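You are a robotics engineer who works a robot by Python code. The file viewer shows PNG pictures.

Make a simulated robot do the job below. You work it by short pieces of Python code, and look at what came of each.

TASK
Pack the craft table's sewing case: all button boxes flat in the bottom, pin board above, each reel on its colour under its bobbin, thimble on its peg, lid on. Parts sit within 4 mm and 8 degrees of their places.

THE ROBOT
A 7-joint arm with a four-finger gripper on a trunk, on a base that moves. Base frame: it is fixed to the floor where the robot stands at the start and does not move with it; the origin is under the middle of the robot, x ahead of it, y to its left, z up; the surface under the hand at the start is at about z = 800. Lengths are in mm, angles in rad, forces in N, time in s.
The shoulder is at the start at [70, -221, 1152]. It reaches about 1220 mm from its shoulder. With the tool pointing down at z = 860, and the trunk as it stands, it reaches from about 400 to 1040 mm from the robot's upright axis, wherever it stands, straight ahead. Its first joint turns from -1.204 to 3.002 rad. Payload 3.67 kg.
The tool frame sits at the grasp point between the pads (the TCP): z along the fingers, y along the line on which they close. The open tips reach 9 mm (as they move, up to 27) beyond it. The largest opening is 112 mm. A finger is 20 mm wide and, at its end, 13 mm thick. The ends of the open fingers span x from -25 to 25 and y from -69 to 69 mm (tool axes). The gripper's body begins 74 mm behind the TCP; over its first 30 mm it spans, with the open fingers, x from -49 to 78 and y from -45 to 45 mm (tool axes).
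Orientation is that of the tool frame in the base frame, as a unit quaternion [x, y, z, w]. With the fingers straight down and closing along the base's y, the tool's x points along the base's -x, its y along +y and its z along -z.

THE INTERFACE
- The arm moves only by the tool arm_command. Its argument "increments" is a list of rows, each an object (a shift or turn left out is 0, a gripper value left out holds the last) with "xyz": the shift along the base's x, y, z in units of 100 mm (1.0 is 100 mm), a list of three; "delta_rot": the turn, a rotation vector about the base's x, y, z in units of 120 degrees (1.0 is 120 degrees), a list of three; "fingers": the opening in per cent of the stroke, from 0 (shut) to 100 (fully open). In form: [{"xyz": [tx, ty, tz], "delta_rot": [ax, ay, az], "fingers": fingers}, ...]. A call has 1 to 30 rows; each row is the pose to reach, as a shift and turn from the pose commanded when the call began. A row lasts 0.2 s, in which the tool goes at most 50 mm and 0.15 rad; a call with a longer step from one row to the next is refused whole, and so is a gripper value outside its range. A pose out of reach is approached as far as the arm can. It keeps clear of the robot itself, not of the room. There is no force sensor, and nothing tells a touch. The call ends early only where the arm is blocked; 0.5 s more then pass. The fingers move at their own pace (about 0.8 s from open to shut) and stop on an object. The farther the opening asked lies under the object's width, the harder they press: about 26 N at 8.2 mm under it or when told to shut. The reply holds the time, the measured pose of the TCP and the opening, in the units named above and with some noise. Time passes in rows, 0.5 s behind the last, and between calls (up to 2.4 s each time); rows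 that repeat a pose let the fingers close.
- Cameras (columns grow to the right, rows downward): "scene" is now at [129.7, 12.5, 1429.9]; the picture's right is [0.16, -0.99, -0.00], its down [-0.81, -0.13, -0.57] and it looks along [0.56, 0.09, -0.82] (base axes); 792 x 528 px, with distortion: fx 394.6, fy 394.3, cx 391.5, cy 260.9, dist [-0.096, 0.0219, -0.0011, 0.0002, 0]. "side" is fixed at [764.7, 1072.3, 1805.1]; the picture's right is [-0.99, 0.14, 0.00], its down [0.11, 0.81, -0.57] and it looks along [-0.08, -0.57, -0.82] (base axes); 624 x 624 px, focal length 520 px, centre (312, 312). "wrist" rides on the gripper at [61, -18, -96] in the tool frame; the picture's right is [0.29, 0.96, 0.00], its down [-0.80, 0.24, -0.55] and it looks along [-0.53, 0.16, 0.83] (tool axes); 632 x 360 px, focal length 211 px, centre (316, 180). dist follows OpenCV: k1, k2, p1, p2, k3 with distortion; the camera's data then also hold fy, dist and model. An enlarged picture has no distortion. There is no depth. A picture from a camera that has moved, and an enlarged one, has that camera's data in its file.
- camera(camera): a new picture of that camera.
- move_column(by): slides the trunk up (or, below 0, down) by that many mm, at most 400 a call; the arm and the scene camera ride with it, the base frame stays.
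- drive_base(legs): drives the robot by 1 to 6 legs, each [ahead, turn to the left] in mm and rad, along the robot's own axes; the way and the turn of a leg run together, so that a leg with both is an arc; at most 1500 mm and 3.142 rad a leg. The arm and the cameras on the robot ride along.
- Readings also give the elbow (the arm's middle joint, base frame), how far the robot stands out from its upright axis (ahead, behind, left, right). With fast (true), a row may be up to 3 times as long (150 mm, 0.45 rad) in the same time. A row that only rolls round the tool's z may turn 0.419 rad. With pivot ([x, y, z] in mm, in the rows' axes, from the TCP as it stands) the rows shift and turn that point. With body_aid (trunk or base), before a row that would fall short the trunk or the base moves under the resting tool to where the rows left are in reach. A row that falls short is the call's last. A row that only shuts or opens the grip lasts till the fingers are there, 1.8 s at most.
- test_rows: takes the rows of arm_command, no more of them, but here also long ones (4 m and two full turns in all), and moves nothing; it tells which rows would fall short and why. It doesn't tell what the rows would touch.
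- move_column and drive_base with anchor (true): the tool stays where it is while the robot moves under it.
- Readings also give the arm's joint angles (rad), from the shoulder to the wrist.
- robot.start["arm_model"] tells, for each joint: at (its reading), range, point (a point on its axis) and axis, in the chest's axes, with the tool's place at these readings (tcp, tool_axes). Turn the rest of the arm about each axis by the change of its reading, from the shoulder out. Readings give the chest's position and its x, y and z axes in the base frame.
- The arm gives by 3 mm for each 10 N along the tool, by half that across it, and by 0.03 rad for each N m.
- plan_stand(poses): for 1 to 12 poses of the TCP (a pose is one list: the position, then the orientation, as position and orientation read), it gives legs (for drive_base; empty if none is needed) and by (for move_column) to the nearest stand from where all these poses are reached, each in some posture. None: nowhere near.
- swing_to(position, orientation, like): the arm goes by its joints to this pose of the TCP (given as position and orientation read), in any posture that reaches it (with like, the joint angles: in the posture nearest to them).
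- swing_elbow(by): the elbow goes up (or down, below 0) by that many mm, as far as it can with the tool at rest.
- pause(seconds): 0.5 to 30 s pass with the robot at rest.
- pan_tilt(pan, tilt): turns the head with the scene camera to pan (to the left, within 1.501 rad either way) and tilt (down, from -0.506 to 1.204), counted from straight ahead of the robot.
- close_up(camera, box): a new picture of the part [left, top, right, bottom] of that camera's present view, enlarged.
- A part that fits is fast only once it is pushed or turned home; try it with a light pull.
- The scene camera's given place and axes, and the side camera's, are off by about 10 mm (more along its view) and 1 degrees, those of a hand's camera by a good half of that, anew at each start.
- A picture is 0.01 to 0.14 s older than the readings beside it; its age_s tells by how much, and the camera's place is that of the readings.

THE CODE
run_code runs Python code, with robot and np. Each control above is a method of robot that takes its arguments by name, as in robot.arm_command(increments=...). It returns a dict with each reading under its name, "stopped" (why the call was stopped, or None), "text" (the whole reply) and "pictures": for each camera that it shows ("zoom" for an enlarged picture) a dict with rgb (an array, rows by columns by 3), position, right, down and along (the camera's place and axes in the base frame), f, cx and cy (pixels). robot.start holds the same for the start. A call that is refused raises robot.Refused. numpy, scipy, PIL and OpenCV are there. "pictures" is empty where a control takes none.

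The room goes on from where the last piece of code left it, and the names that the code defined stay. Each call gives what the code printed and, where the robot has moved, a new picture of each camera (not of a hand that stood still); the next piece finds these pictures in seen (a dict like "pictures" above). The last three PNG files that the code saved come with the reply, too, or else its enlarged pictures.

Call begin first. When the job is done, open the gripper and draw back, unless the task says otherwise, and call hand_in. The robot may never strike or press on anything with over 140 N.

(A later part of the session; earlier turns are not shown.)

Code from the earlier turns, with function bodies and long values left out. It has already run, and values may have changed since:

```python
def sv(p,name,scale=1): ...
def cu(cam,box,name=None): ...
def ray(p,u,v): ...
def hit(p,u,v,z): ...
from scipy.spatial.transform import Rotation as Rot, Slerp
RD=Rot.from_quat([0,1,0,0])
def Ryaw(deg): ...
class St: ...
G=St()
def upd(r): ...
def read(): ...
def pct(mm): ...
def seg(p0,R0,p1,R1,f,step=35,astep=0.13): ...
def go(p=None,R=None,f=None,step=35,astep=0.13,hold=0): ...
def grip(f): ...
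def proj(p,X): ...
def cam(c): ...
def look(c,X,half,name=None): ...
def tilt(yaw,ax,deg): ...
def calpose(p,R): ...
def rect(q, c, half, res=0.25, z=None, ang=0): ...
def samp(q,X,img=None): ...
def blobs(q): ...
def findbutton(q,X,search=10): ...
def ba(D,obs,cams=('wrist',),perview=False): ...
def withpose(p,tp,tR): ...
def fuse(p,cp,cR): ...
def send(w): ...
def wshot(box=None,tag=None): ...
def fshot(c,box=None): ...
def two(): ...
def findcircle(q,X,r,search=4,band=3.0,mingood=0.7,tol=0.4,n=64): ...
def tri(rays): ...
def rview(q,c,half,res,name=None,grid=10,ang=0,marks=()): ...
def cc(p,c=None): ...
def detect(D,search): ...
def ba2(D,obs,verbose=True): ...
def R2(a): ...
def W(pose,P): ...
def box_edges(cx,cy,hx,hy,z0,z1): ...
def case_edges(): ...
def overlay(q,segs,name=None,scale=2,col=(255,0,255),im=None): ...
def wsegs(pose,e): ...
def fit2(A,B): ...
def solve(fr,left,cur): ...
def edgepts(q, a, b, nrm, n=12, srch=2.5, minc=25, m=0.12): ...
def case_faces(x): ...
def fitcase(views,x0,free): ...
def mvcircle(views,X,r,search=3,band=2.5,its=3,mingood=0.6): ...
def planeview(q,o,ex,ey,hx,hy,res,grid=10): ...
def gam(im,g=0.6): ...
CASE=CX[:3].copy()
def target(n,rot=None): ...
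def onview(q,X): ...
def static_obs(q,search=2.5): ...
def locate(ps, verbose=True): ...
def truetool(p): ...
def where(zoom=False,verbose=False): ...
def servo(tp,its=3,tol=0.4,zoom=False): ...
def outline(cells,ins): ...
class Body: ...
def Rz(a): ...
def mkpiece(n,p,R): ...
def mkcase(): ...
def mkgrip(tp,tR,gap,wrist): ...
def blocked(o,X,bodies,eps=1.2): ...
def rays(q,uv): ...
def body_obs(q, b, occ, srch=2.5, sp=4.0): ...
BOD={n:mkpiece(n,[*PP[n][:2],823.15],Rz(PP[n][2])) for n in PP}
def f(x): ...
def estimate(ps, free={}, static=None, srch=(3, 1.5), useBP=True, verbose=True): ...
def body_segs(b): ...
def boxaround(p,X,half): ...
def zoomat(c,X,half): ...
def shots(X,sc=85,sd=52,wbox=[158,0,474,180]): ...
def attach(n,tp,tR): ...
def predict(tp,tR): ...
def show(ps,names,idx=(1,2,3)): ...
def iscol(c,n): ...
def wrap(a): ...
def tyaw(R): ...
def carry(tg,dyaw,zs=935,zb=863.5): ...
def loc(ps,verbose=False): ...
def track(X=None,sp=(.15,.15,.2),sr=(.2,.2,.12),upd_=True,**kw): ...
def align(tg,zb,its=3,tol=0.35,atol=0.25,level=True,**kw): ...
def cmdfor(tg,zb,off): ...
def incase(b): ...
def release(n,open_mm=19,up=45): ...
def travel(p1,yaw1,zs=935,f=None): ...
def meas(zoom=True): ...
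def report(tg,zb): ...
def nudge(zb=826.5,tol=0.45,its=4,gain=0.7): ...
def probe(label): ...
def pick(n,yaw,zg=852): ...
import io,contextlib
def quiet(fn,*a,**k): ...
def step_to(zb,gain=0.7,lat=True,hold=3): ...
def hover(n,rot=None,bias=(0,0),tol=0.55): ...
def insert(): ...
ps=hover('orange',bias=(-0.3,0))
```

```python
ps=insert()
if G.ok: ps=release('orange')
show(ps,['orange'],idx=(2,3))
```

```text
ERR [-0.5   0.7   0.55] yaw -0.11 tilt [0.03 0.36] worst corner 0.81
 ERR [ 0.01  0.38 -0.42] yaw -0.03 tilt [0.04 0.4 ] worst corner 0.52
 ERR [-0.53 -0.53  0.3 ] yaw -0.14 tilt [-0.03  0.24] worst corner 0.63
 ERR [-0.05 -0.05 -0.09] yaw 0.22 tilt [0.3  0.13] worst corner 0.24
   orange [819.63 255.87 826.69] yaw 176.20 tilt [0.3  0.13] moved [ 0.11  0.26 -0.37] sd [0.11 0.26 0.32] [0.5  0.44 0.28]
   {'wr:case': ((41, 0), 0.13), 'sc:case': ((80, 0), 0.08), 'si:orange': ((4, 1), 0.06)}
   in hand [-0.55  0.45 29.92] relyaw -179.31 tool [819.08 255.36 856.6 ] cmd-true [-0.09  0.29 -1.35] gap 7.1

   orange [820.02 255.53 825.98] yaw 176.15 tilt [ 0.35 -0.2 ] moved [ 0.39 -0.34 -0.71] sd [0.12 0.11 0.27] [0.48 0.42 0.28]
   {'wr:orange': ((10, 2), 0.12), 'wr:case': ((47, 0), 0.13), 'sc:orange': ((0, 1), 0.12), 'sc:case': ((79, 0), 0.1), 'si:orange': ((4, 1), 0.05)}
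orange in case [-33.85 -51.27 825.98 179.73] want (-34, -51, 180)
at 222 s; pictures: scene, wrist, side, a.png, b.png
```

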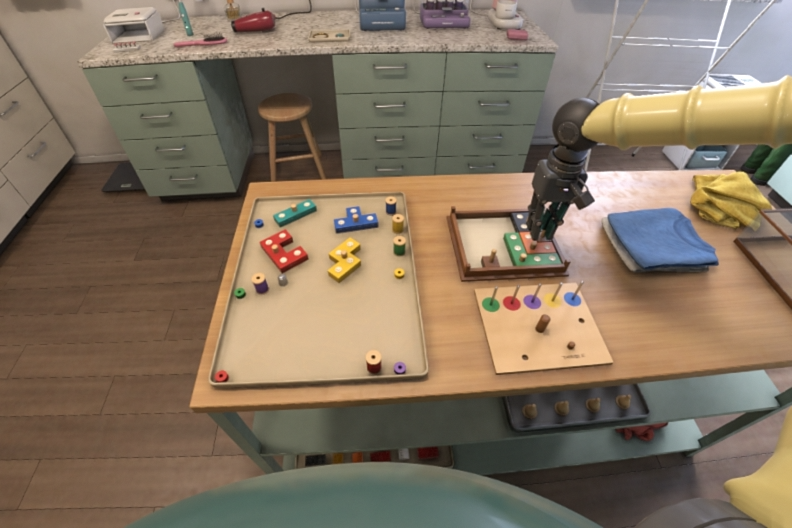

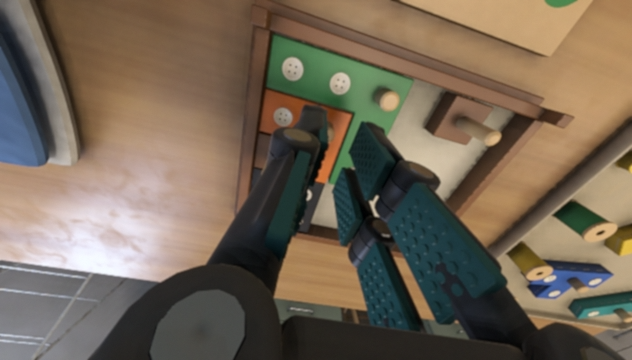

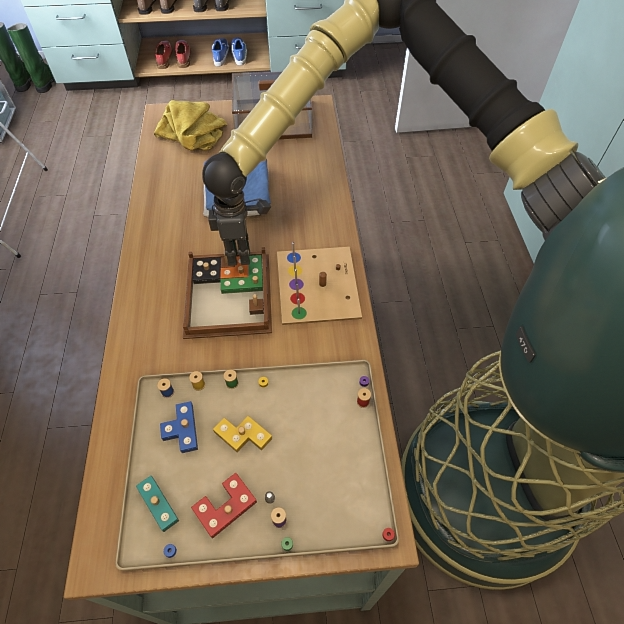

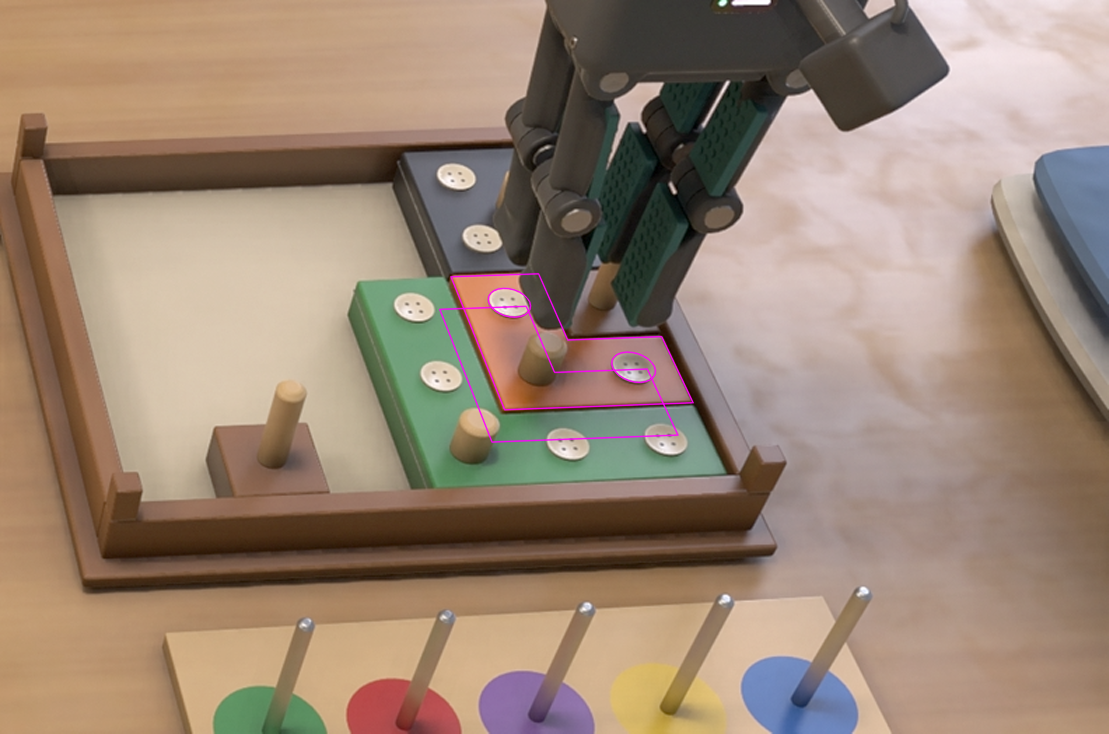

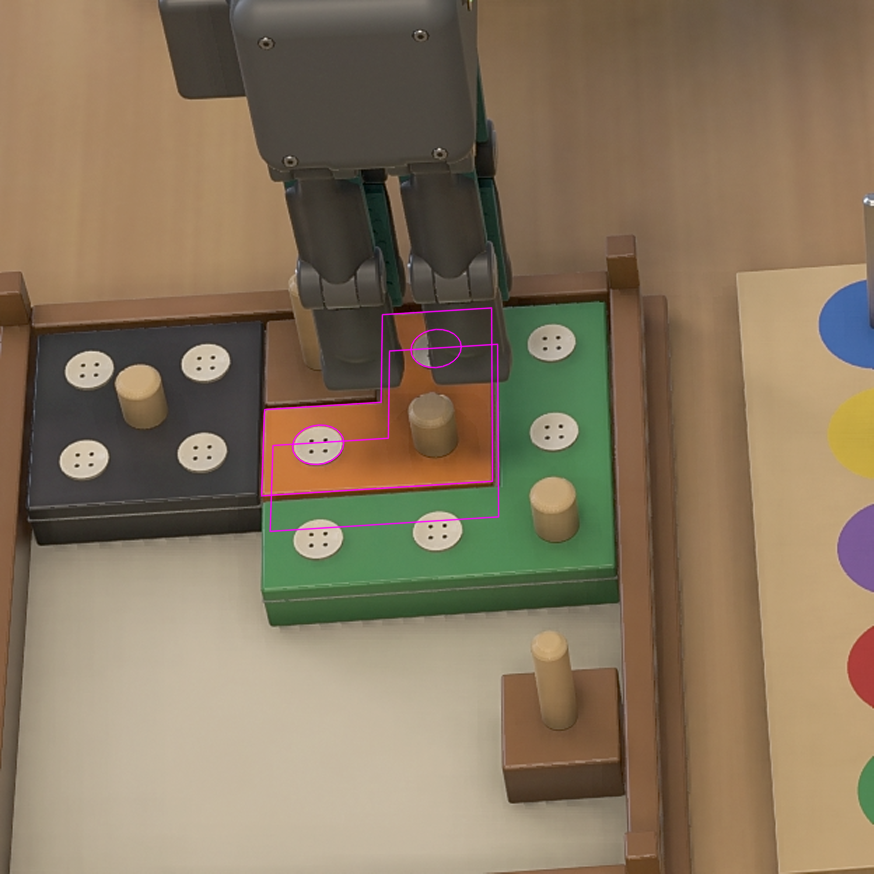

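```python
ps=pick('red',BOD['red'].yaw()+90)
assert np.abs(BOD['red'].tilt()).max()<1.5
ps=hover('red',bias=(0.5,-0.2)); show(ps,['red'])
```

```text
elbow [707.7, 406.2, 1284.3] [1.85, 0.152, 1.072, 1.536, -1.248, -1.15, -0.864]
err [-0.45  0.66 -0.59]
gap 7.4
   red [878.3  814.44 845.11] yaw 31.61 tilt [-0.03 -0.17] moved [-0.17  0.1   0.23] sd [0.11 0.09 0.19] [0.2  0.17 0.07]
   {'wr:red': ((73, 4), 0.08), 'sc:red': ((38, 2), 0.09), 'si:red': ((6, 0), 0.05)}
   in hand [-0.21  0.14 29.21] relyaw -89.93 tool [878.56 814.4  874.32] cmd-true [ 0.11 -1.01  0.31] gap 7.4
elbow [519.5, 82.7, 1360.9] [2.239, 0.827, 0.578, 1.936, -1.278, -1.007, 0.876]
   red [826.95 357.76 864.54] yaw -93.40 tilt [-0.35  0.15] moved [0. 0. 0.] sd [0.4 0.4 0.4] [0.6 0.6 0.6]
   {'wr:case': ((25, 0), 0.2), 'sc:case': ((41, 0), 0.1)}
   in hand [-0.23  0.14 29.3 ] relyaw -89.93 tool [826.64 357.58 893.84] cmd-true [-0.12 -0.33 -1.13] gap 4.1
 ERR [-0.21 -0.38 -1.04] yaw -0.18 tilt [-0.35  0.15] worst corner 0.46
 ERR [0.01 0.79 1.  ] yaw 0.28 tilt [-0.34  0.1 ] worst corner 0.89
 ERR [ 0.67  0.21 -0.45] yaw -0.21 tilt [-0.3  0.1] worst corner 0.75
 ERR [-0.57 -0.96  0.42] yaw -0.18 tilt [-0.29  0.4 ] worst corner 0.93
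 ERR [-0.29 -0.75  1.19] yaw 0.28 tilt [-0.23  0.6 ] worst corner 0.83
 ERR [-0.09 -1.26  0.5 ] yaw -0.06 tilt [-0.13  0.89] worst corner 1.00
 ERR [0.44 0.89 0.05] yaw -0.06 tilt [-0.01 -0.  ] worst corner 0.96
 ERR [ 0.02 -0.8   0.72] yaw -0.08 tilt [0.06 0.36] worst corner 0.70
   red [826.73 358.17 845.28] yaw -93.50 tilt [0.06 0.36] moved [ 0.03  0.45 -0.55] sd [0.3  0.25 0.35] [0.49 0.5  0.3 ]
   {'wr:case': ((6, 0), 0.39), 'sc:case': ((32, 0), 0.27), 'si:red': ((2, 0), 0.43)}
   in hand [-0.32  1.51 31.13] relyaw -89.85 tool [826.36 356.21 876.39] cmd-true [ 0.2  -0.46 -0.04] gap 4.1
at 252 s; pictures: scene, wrist, side, a.png, b.png, c.png
```

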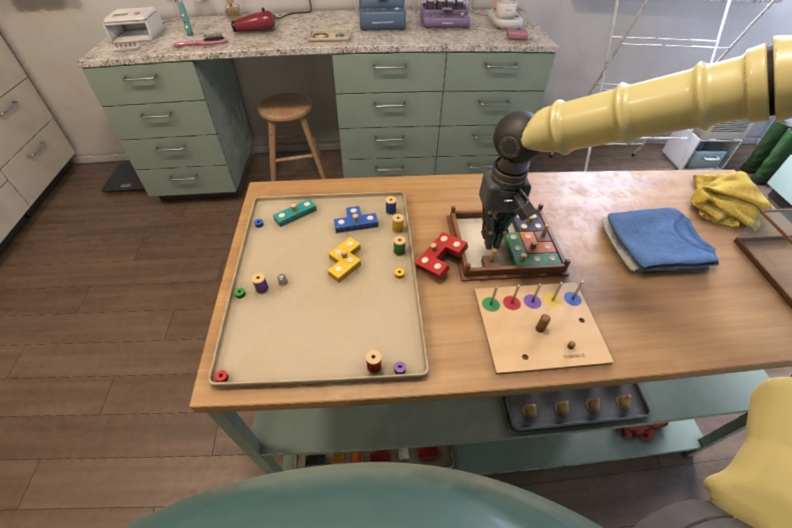

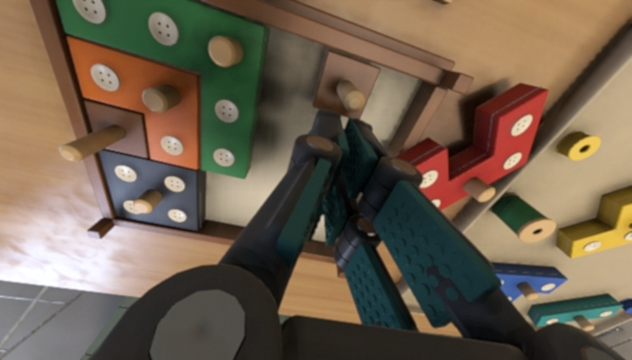

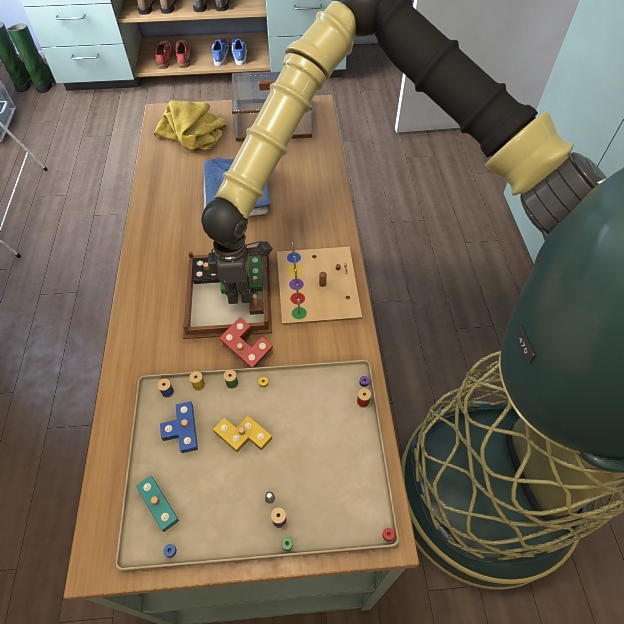

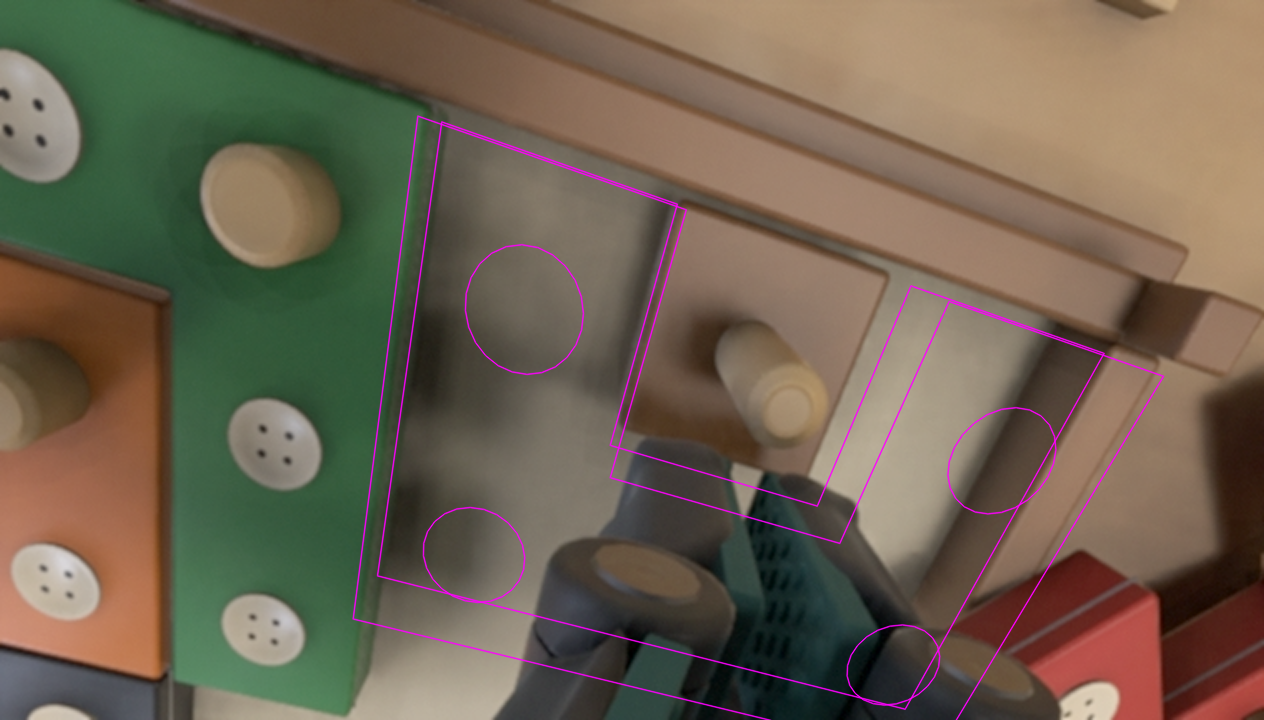

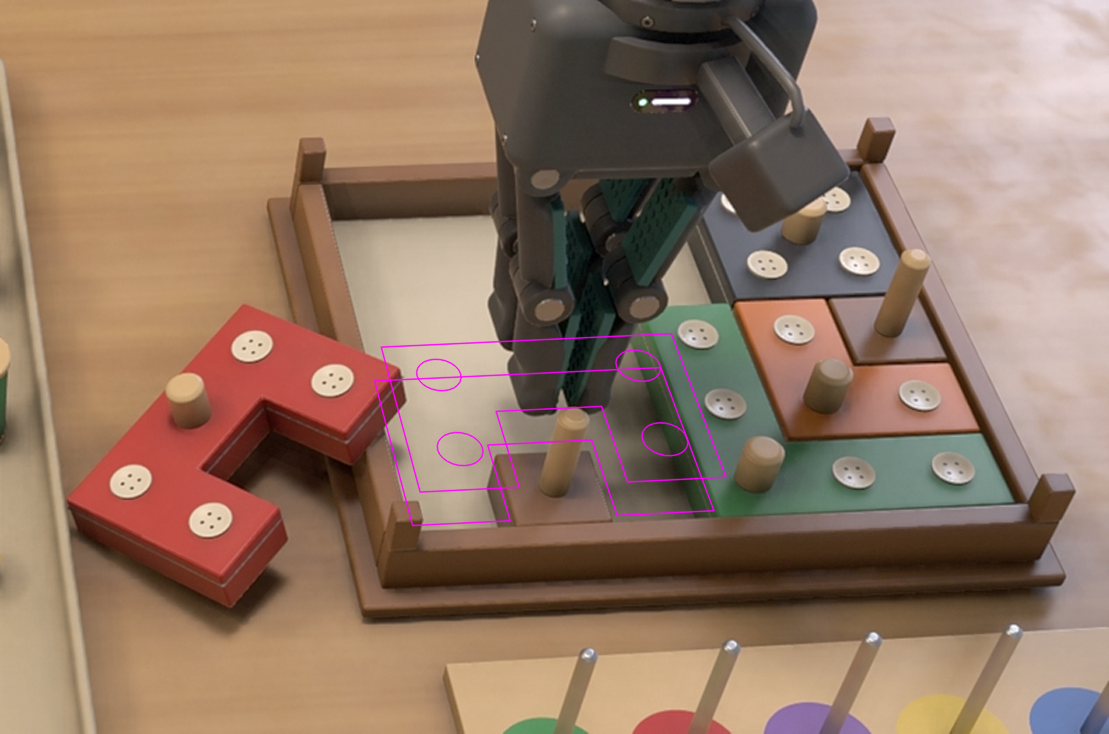

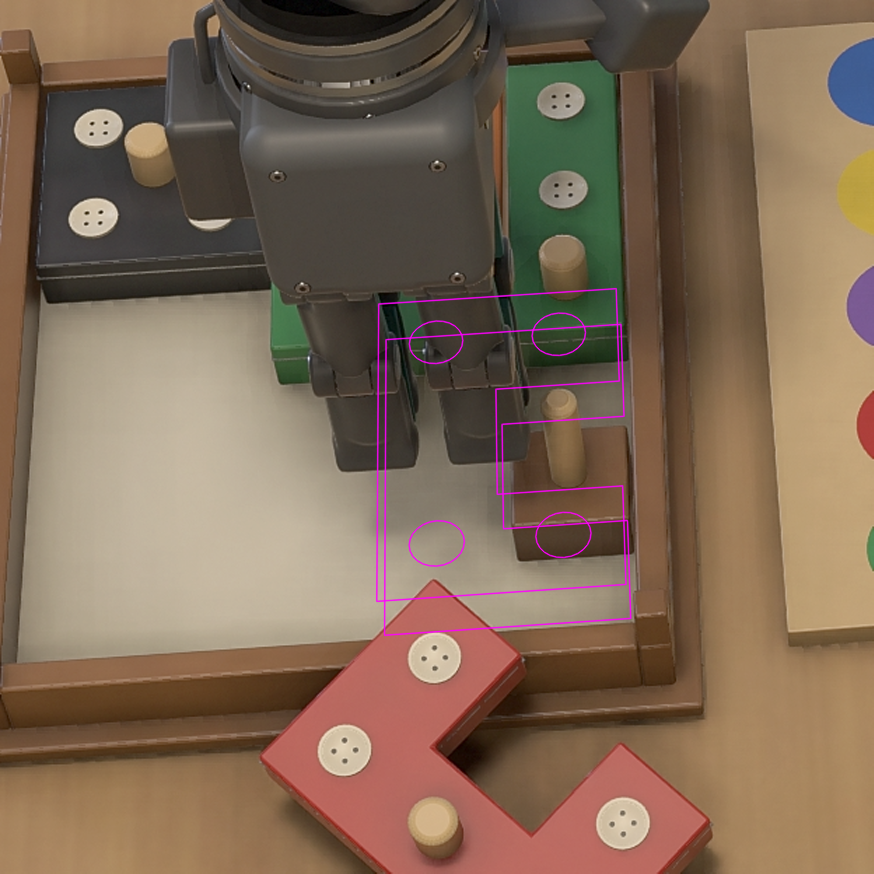

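```python
G.held=None
go(G.cp+[0,0,60],f=22,step=15)
go([880,470,960],Ryaw(0),hold=3)
ps=shots(np.array([830,440,820.]),sc=95,sd=60)
qa,qb=cc(ps[2]),cc(ps[3])
old=[cc(p) for p in G.ps[2:4]]
P=[tri([ray(old[0],a[0]/1.4,a[1]/1.4),ray(old[1],b[0]/1.4,b[1]/1.4)]) for a,b in [((252,346),(344,750)),((333,380),(434,657)),((210,519),(622,823))]]
print(P)
Pl=np.array([(34,0,0),(34,-34,0),(-34,-34,0)],float); Pw=np.array([p[0] for p in P])
Rr,_=Rot.align_vectors(Pw-Pw.mean(0),Pl-Pl.mean(0)); BOD['red'].R=Rr; BOD['red'].p=Pw.mean(0)-Rr.apply(Pl.mean(0))
print(BOD['red'].p,BOD['red'].yaw(),BOD['red'].tilt())
estimate(ps,{'red':((2,2,2),(3,3,3))})
c0=BOD['case'].p.copy(); r0=BOD['case'].R
show(ps,['red','case','green','black','orange'])
```

```text
[(array([857.63, 449.02, 837.02]), [0.02, 0.02]), (array([831.95, 427.63, 843.72]), [0.06, 0.06]), (array([787.54, 477.55, 830.14]), [0.05, 0.05])]
[835.48 473.8  830.28] -49.25717371622679 [ 1.09 15.94]
   red [835.22 473.93 830.17] yaw -49.18 tilt [ 0.83 16.24] moved [-0.26  0.13 -0.1 ] sd [0.07 0.08 0.14] [0.19 0.22 0.09]
   {'wr:red': ((72, 6), 0.08), 'wr:case': ((63, 0), 0.16), 'sc:red': ((53, 0), 0.08), 'sc:case': ((58, 0), 0.13), 'si:red': ((31, 2), 0.05)}
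at 255 s; pictures: scene, wrist, side, a.png, b.png, c.png
```

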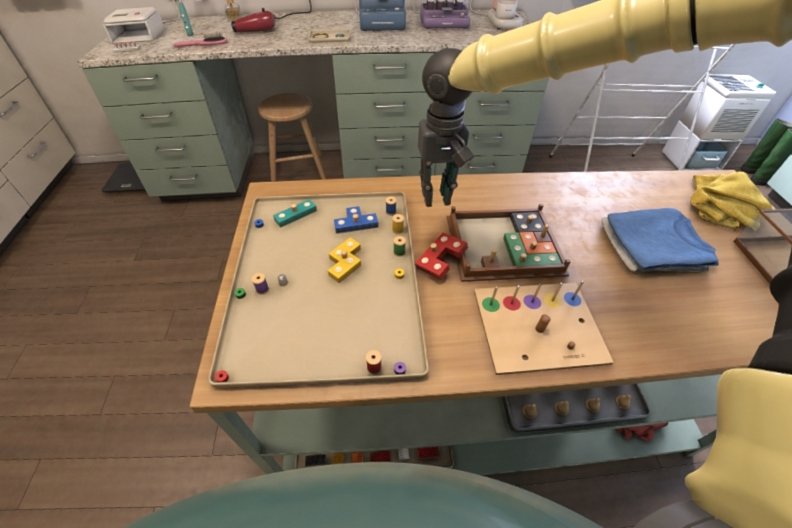

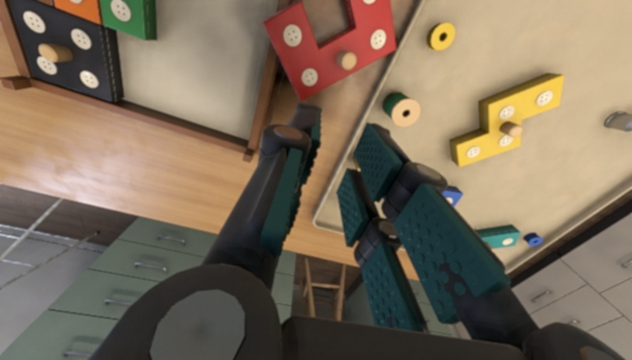

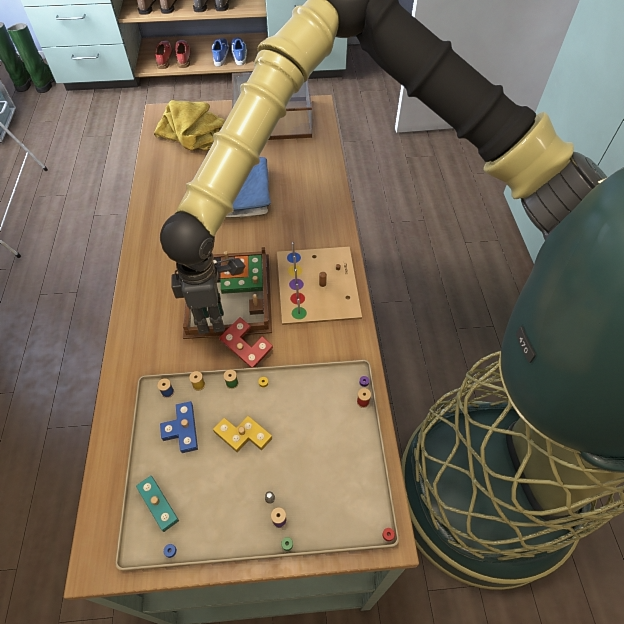

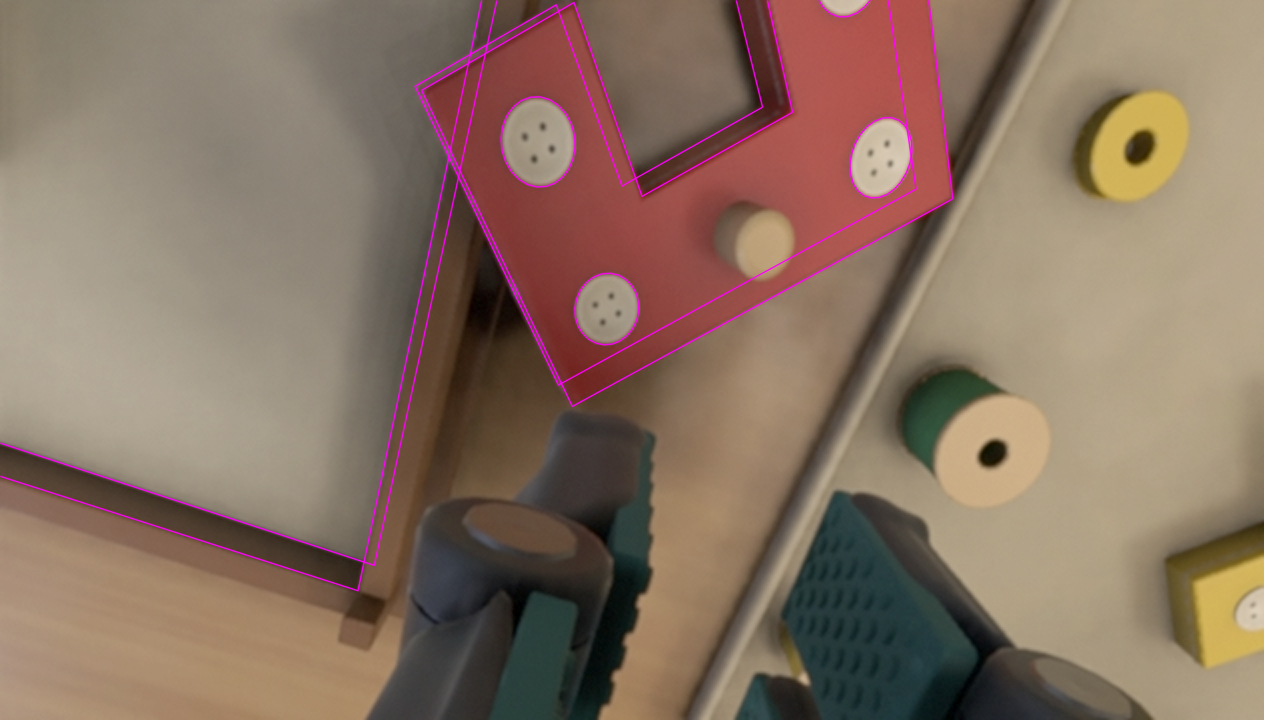

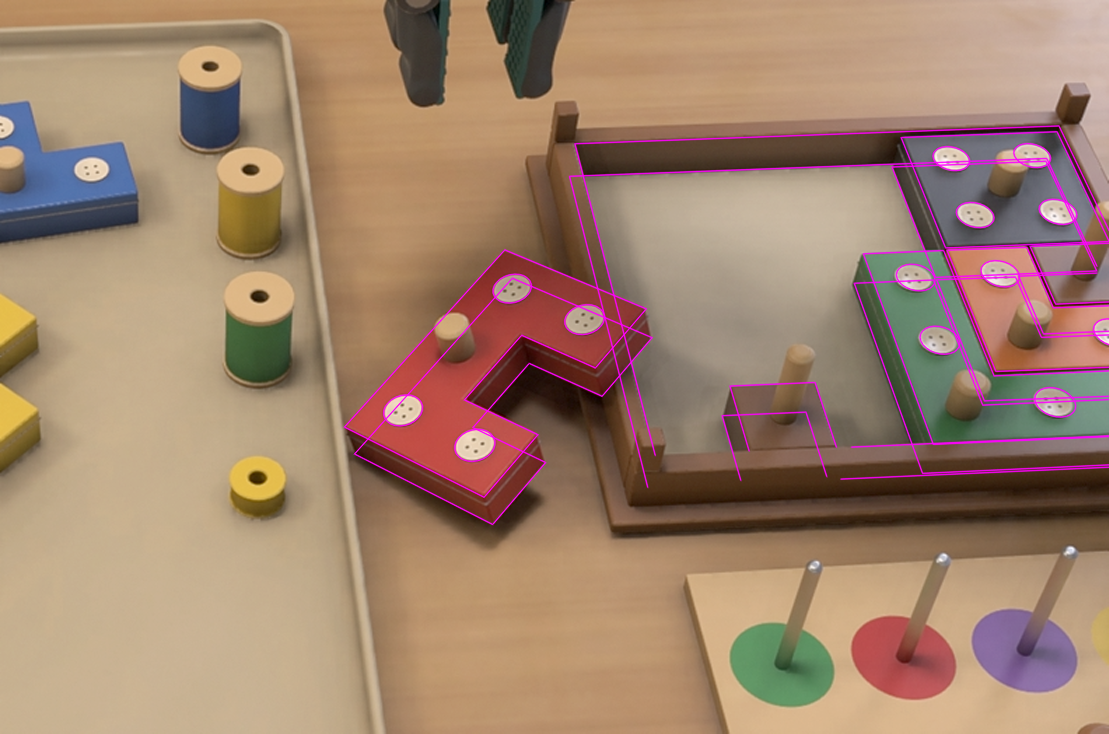

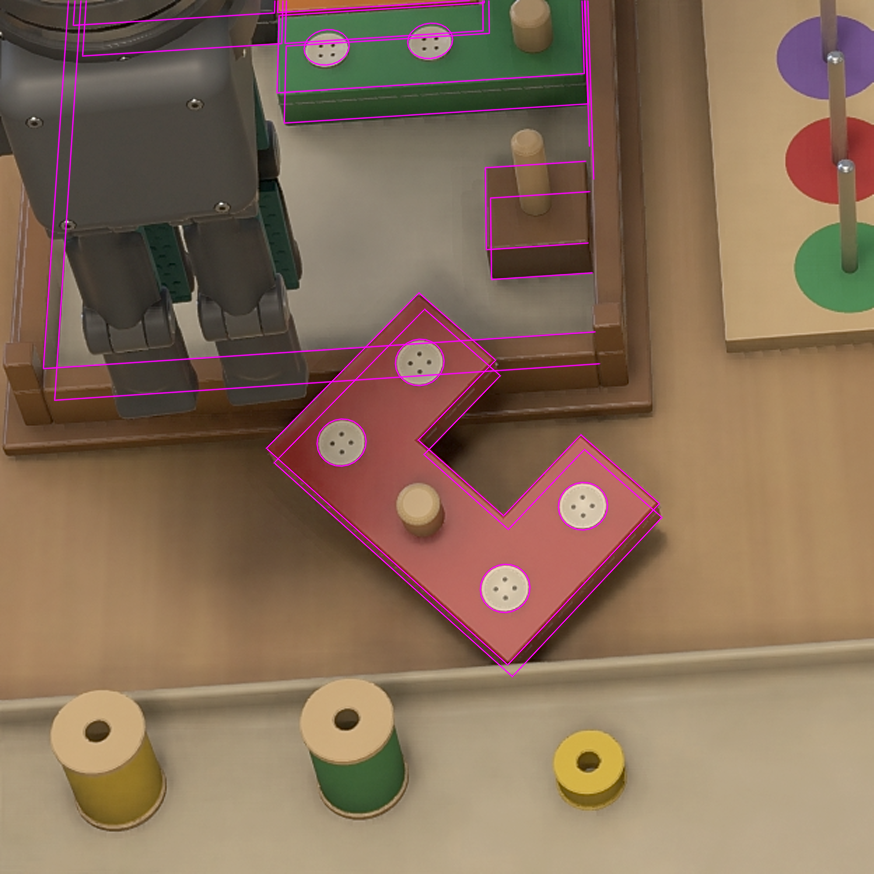

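```python
b=BOD['red']; Rt=b.R*Rz(90)*RD; up=b.R.apply([0,0,1])
go(b.p+up*95,Rt,step=20,astep=0.1)
go(b.p+up*52,step=12,hold=3); o=[meas()]
go(b.p+up*36+o[0],step=5,hold=3); o.append(meas())
tp=b.p+up*27.6
go(tp+o[-1],step=3,hold=3); meas(); e=tp-G.tp; print(e)
for i in range(2):
    if np.abs(e).max()>0.7: go(G.cp+0.7*e,hold=3); meas(); e=tp-G.tp; print(e)
ps=shots(b.p,sc=50,sd=40); estimate(ps,{'red':((1,1,1),(1,1,1))}); show(ps,['red'])
```

```text
[-0.09 -0.    0.38]
   red [834.97 473.95 830.64] yaw -49.17 tilt [ 0.64 16.13] moved [-0.25  0.02  0.46] sd [0.13 0.12 0.26] [0.2  0.22 0.11]
   {'wr:red': ((60, 4), 0.1), 'wr:case': ((72, 0), 0.09), 'sc:red': ((44, 0), 0.09), 'sc:case': ((22, 0), 0.07), 'si:red': ((14, 0), 0.07)}
at 262 s; pictures: scene, wrist, side, a.png, b.png, c.png
```

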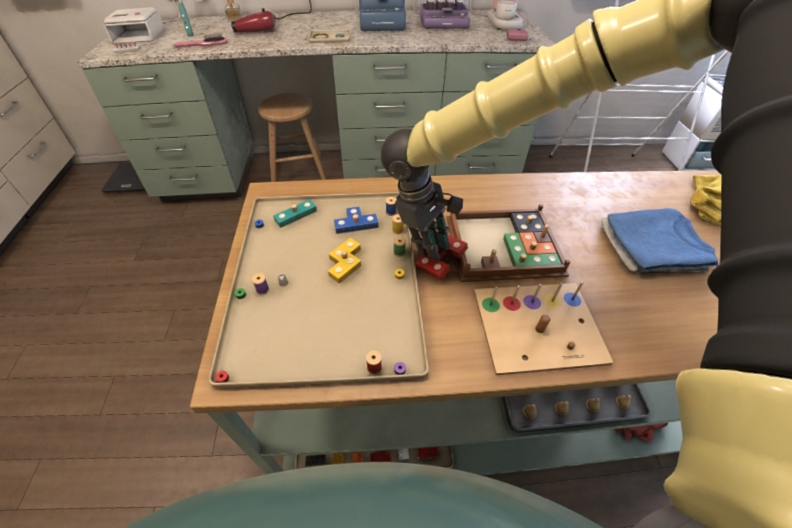

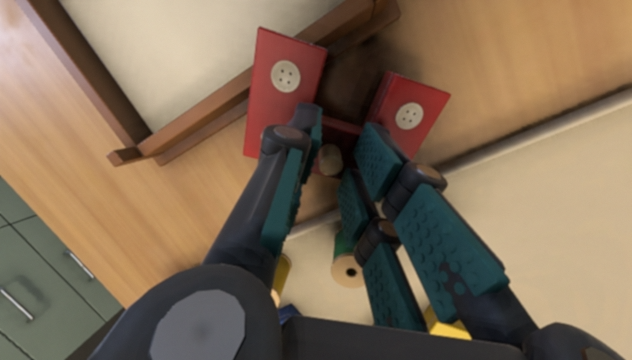

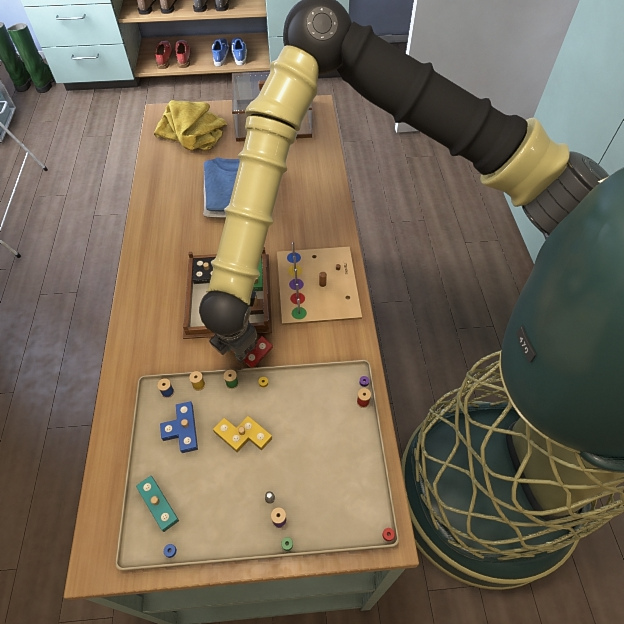

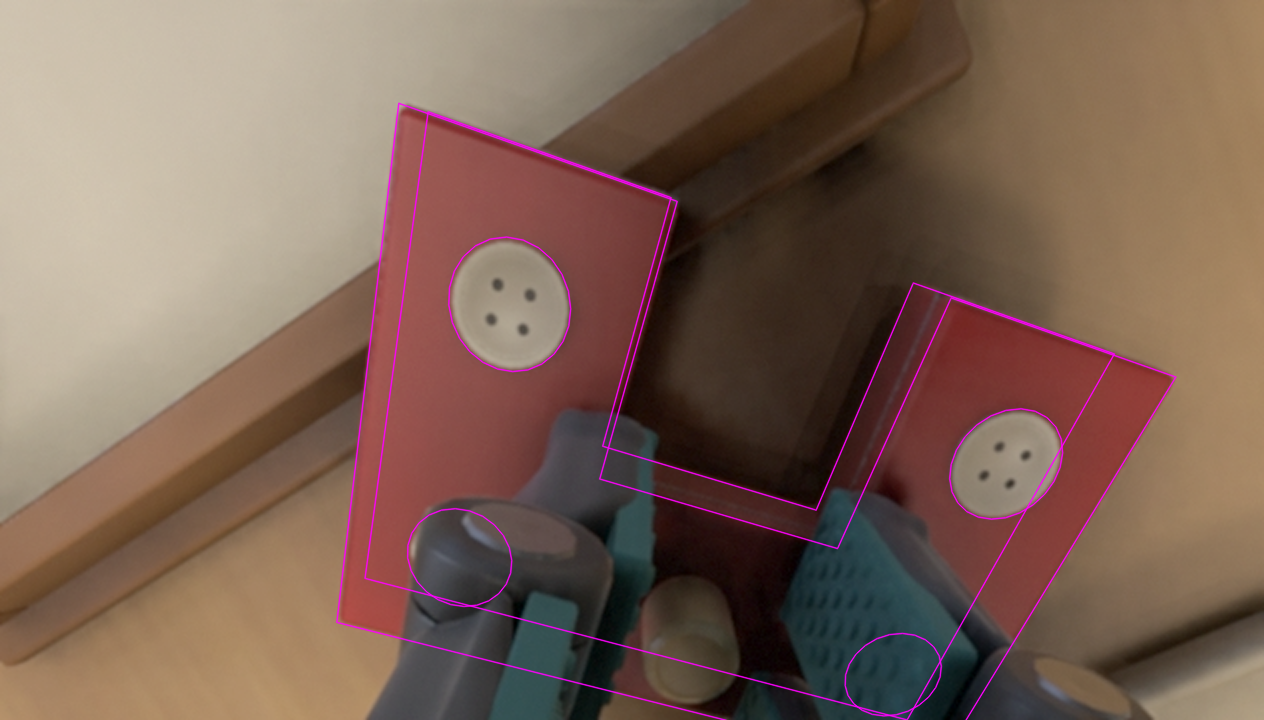

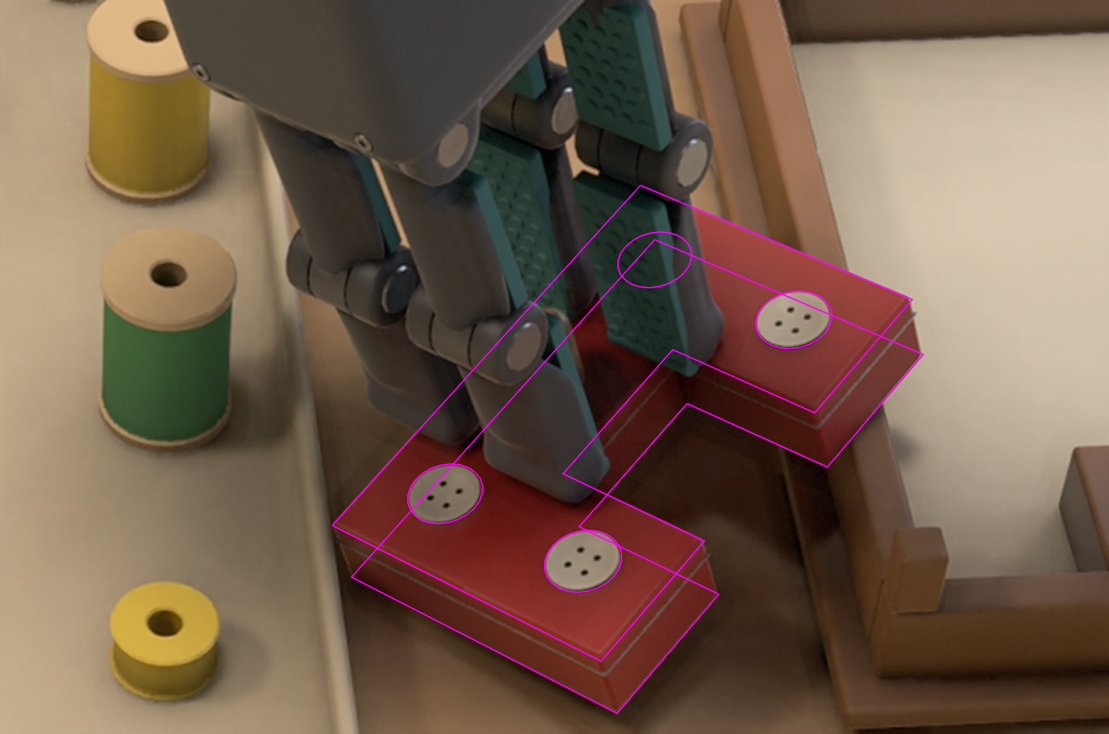

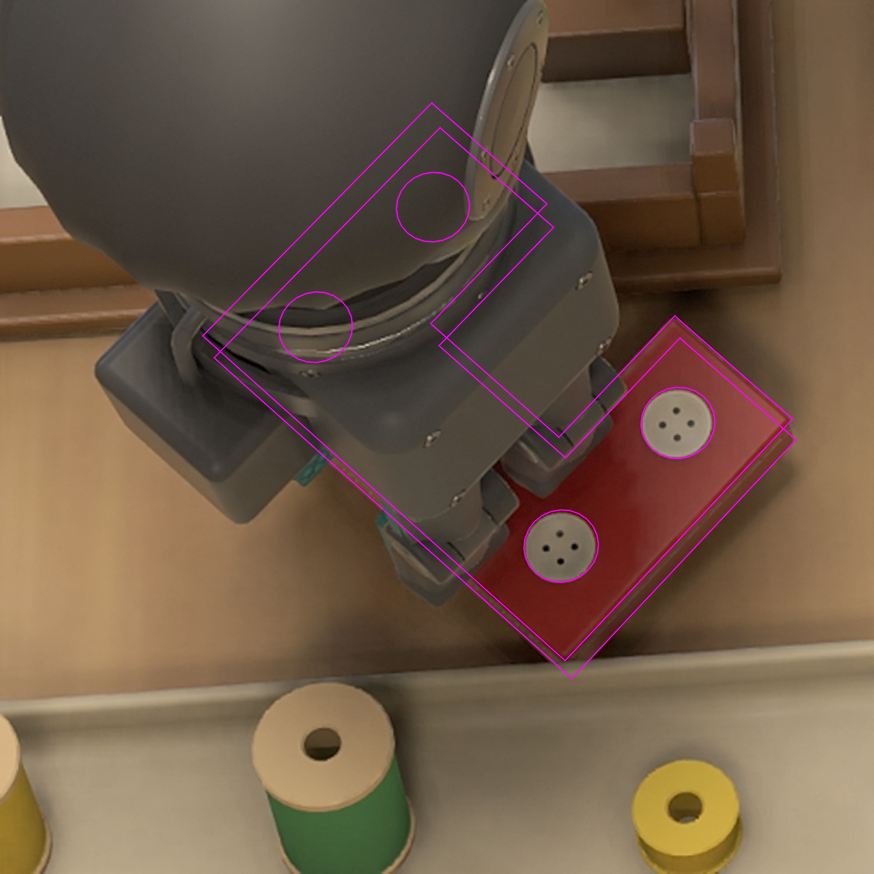

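```python
attach('red',*truetool(ps[0])); print(G.hp); G.hp[:2]=0
grip(0); print('gap',G.gap)
go(G.cp+[0,0,6],step=2,hold=2); print('gap',G.gap)
for i in range(3): upd(robot.pause(seconds=3)); print('gap',G.gap)
G.vid+=1
ps=track(sp=(.7,.7,.7),sr=(1,1,1),sc=50,sd=40); show(ps,['red'],idx=(1,2))
```

```text
[ 0.21 -0.12 27.02]
gap 7.3
gap 7.0
gap 7.0
gap 7.0
gap 7.0
   red [834.91 475.01 836.28] yaw -48.69 tilt [ 0.72 16.01] moved [-0.04  0.33  0.46] sd [0.12 0.11 0.24] [0.2  0.18 0.1 ]
   {'wr:red': ((80, 4), 0.09), 'wr:case': ((74, 0), 0.09), 'sc:red': ((51, 0), 0.09), 'sc:case': ((26, 0), 0.11), 'si:red': ((15, 0), 0.08)}
   in hand [-0.03  0.12 26.87] relyaw -89.48 tool [835.41 482.42 862.1 ] cmd-true [-0.3  -1.23  0.54] gap 7.0
at 273 s; pictures: scene, wrist, side, a.png, b.png
```

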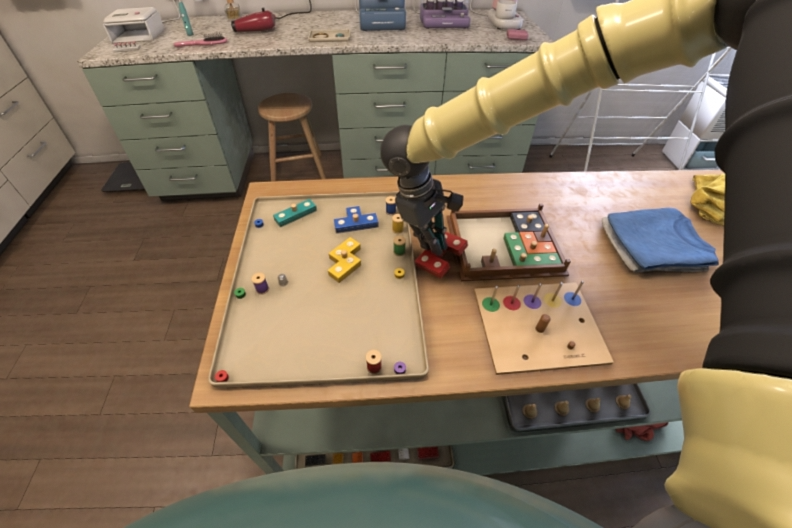

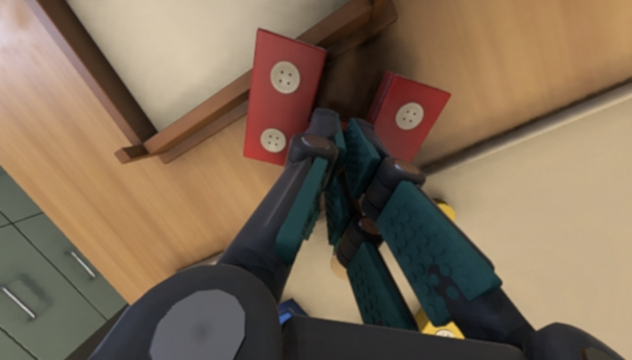

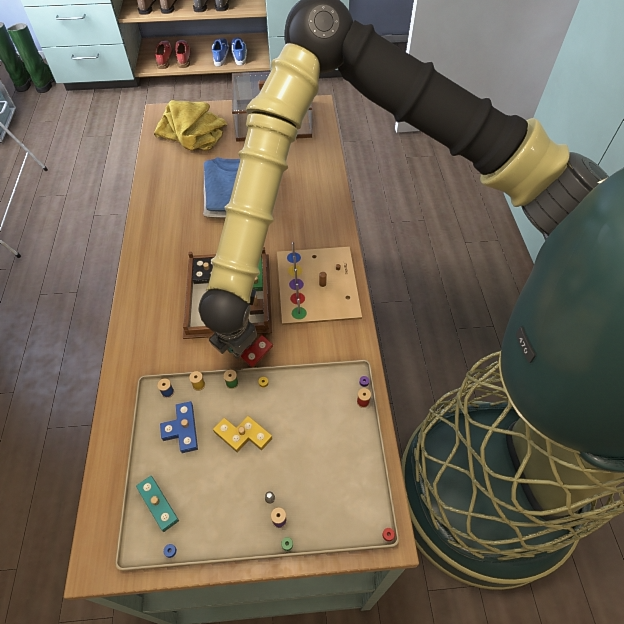

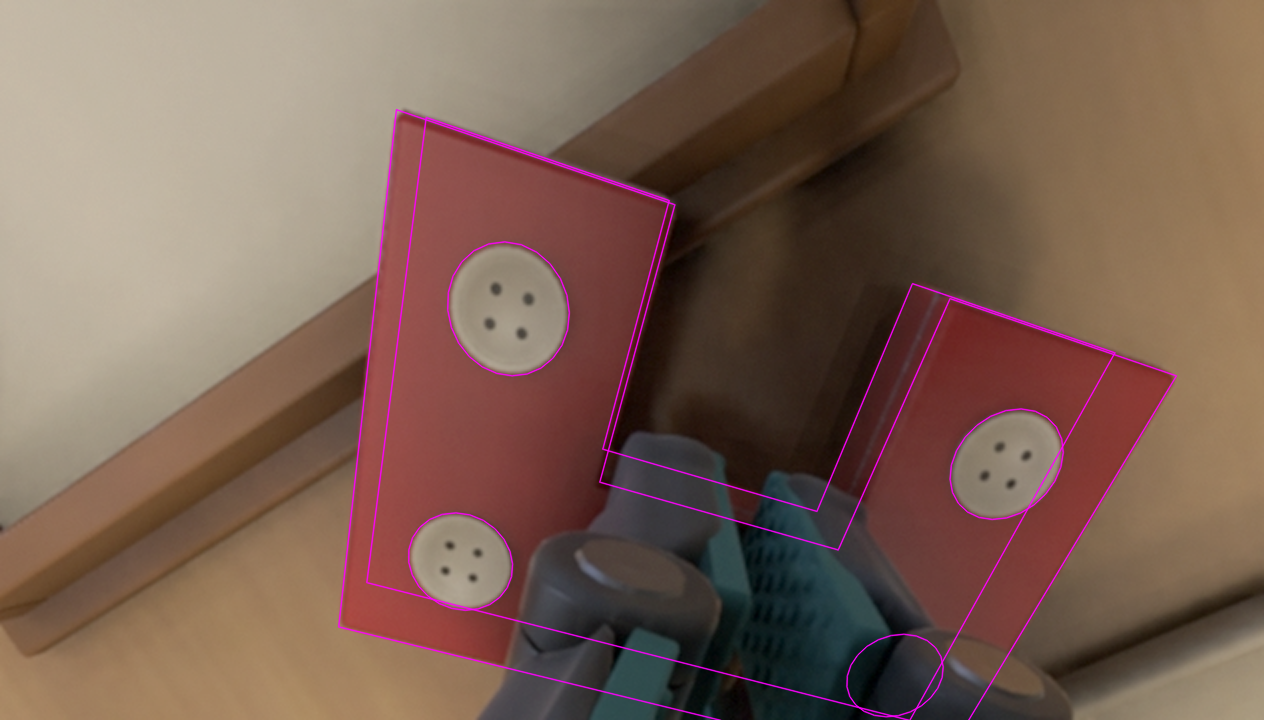

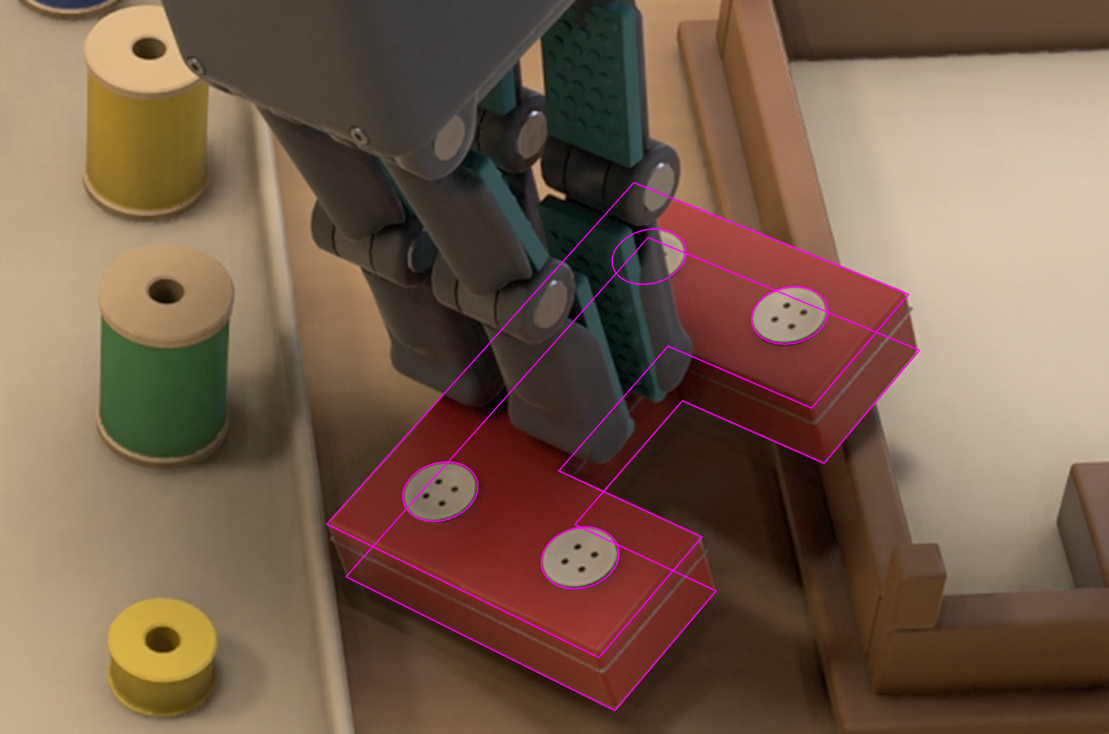

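```python
def slow(bp,bR,step=12,astep=0.06,chunk=10):
    # move the held body's origin to bp with orientation bR, smoothly, checking the grip
    R1=bR*G.hR.inv(); R0=G.cR; a=G.cp+R0.apply(G.hp); b_=np.array(bp,float); rv=(R1*R0.inv()).as_rotvec()
    n=int(1.25*max(np.ceil(np.linalg.norm(b_-a)/step),np.ceil(np.linalg.norm(rv)/astep)))+1
    sm=lambda t:(0.5*t+0.5*(3*t*t-2*t**3)); g0=G.gap; w=[]
    for k in range(1,n+1):
        R=Rot.from_rotvec(rv*sm(k/n))*R0; w.append((a+(b_-a)*sm(k/n)-R.apply(G.hp),R,G.f))
    gs=[]
    for i in range(0,n,chunk):
        send(w[i:i+chunk]); gs.append(G.gap)
        if G.gap<g0-1.5: raise RuntimeError('grip changed %s'%gs)
    print('gaps',gs); G.off=np.zeros(3)
def carry(tg,dyaw=None,zs=890,zb=863.5):
    b=BOD[G.held]; c=G.cp+G.cR.apply(G.hp); Rb=G.cR*G.hR
    slow([*c[:2],zs],Rb,step=10)
    slow([*tg[:2],zs],Rz(tg[2]),step=16,astep=0.07,chunk=15)
    slow([*tg[:2],zb],Rz(tg[2]),step=8); go(hold=2); print('elbow',G.r['elbow'],G.r['joint angles'])
c=BOD['red'].p.copy()
slow(c+[0,0,25],BOD['red'].R,step=6)
slow(c+[0,0,40],Rz(BOD['red'].yaw()),step=6,astep=0.04)
ps=hover('red',bias=(0.5,-0.2)); show(ps,['red'])
```

```text
gaps [7.0]
gaps [7.0, 7.0]
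gaps [7.0]
gaps [7.0, 7.0]
gaps [7.0]
elbow [520.8, 80.3, 1358.2] [2.229, 0.827, 0.581, 1.929, -1.272, -1.011, 0.881]
   red [827.01 357.34 862.89] yaw -93.72 tilt [ 0.44 -0.12] moved [ 0.19 -0.01 -0.34] sd [0.06 0.08 0.13] [0.11 0.15 0.07]
   {'wr:red': ((65, 4), 0.17), 'wr:case': ((12, 0), 0.21), 'sc:red': ((56, 4), 0.08), 'sc:case': ((40, 0), 0.1), 'si:red': ((45, 3), 0.1)}
   in hand [-0.11  0.11 26.96] relyaw -89.56 tool [827.03 357.15 889.86] cmd-true [-0.25  0.03  0.51] gap 7.0
 ERR [-0.27  0.04  0.61] yaw 0.14 tilt [ 0.44 -0.12] worst corner 0.25
 ERR [ 0.08 -0.45 -0.53] yaw 0.06 tilt [0.41 0.01] worst corner 0.49
 ERR [0.06 0.05 0.43] yaw 0.10 tilt [0.48 0.04] worst corner 0.30
   red [826.68 357.32 845.57] yaw -93.68 tilt [0.48 0.04] moved [ 0.2   0.32 -0.22] sd [0.06 0.09 0.14] [0.11 0.15 0.06]
   {'wr:red': ((65, 4), 0.21), 'sc:red': ((46, 4), 0.08), 'sc:case': ((37, 0), 0.32), 'si:red': ((41, 3), 0.1)}
   in hand [-0.08  0.21 27.06] relyaw -89.56 tool [826.71 357.03 872.63] cmd-true [-0.07 -0.13  0.31] gap 7.0
at 289 s; pictures: scene, wrist, side, a.png, b.png, c.png
```

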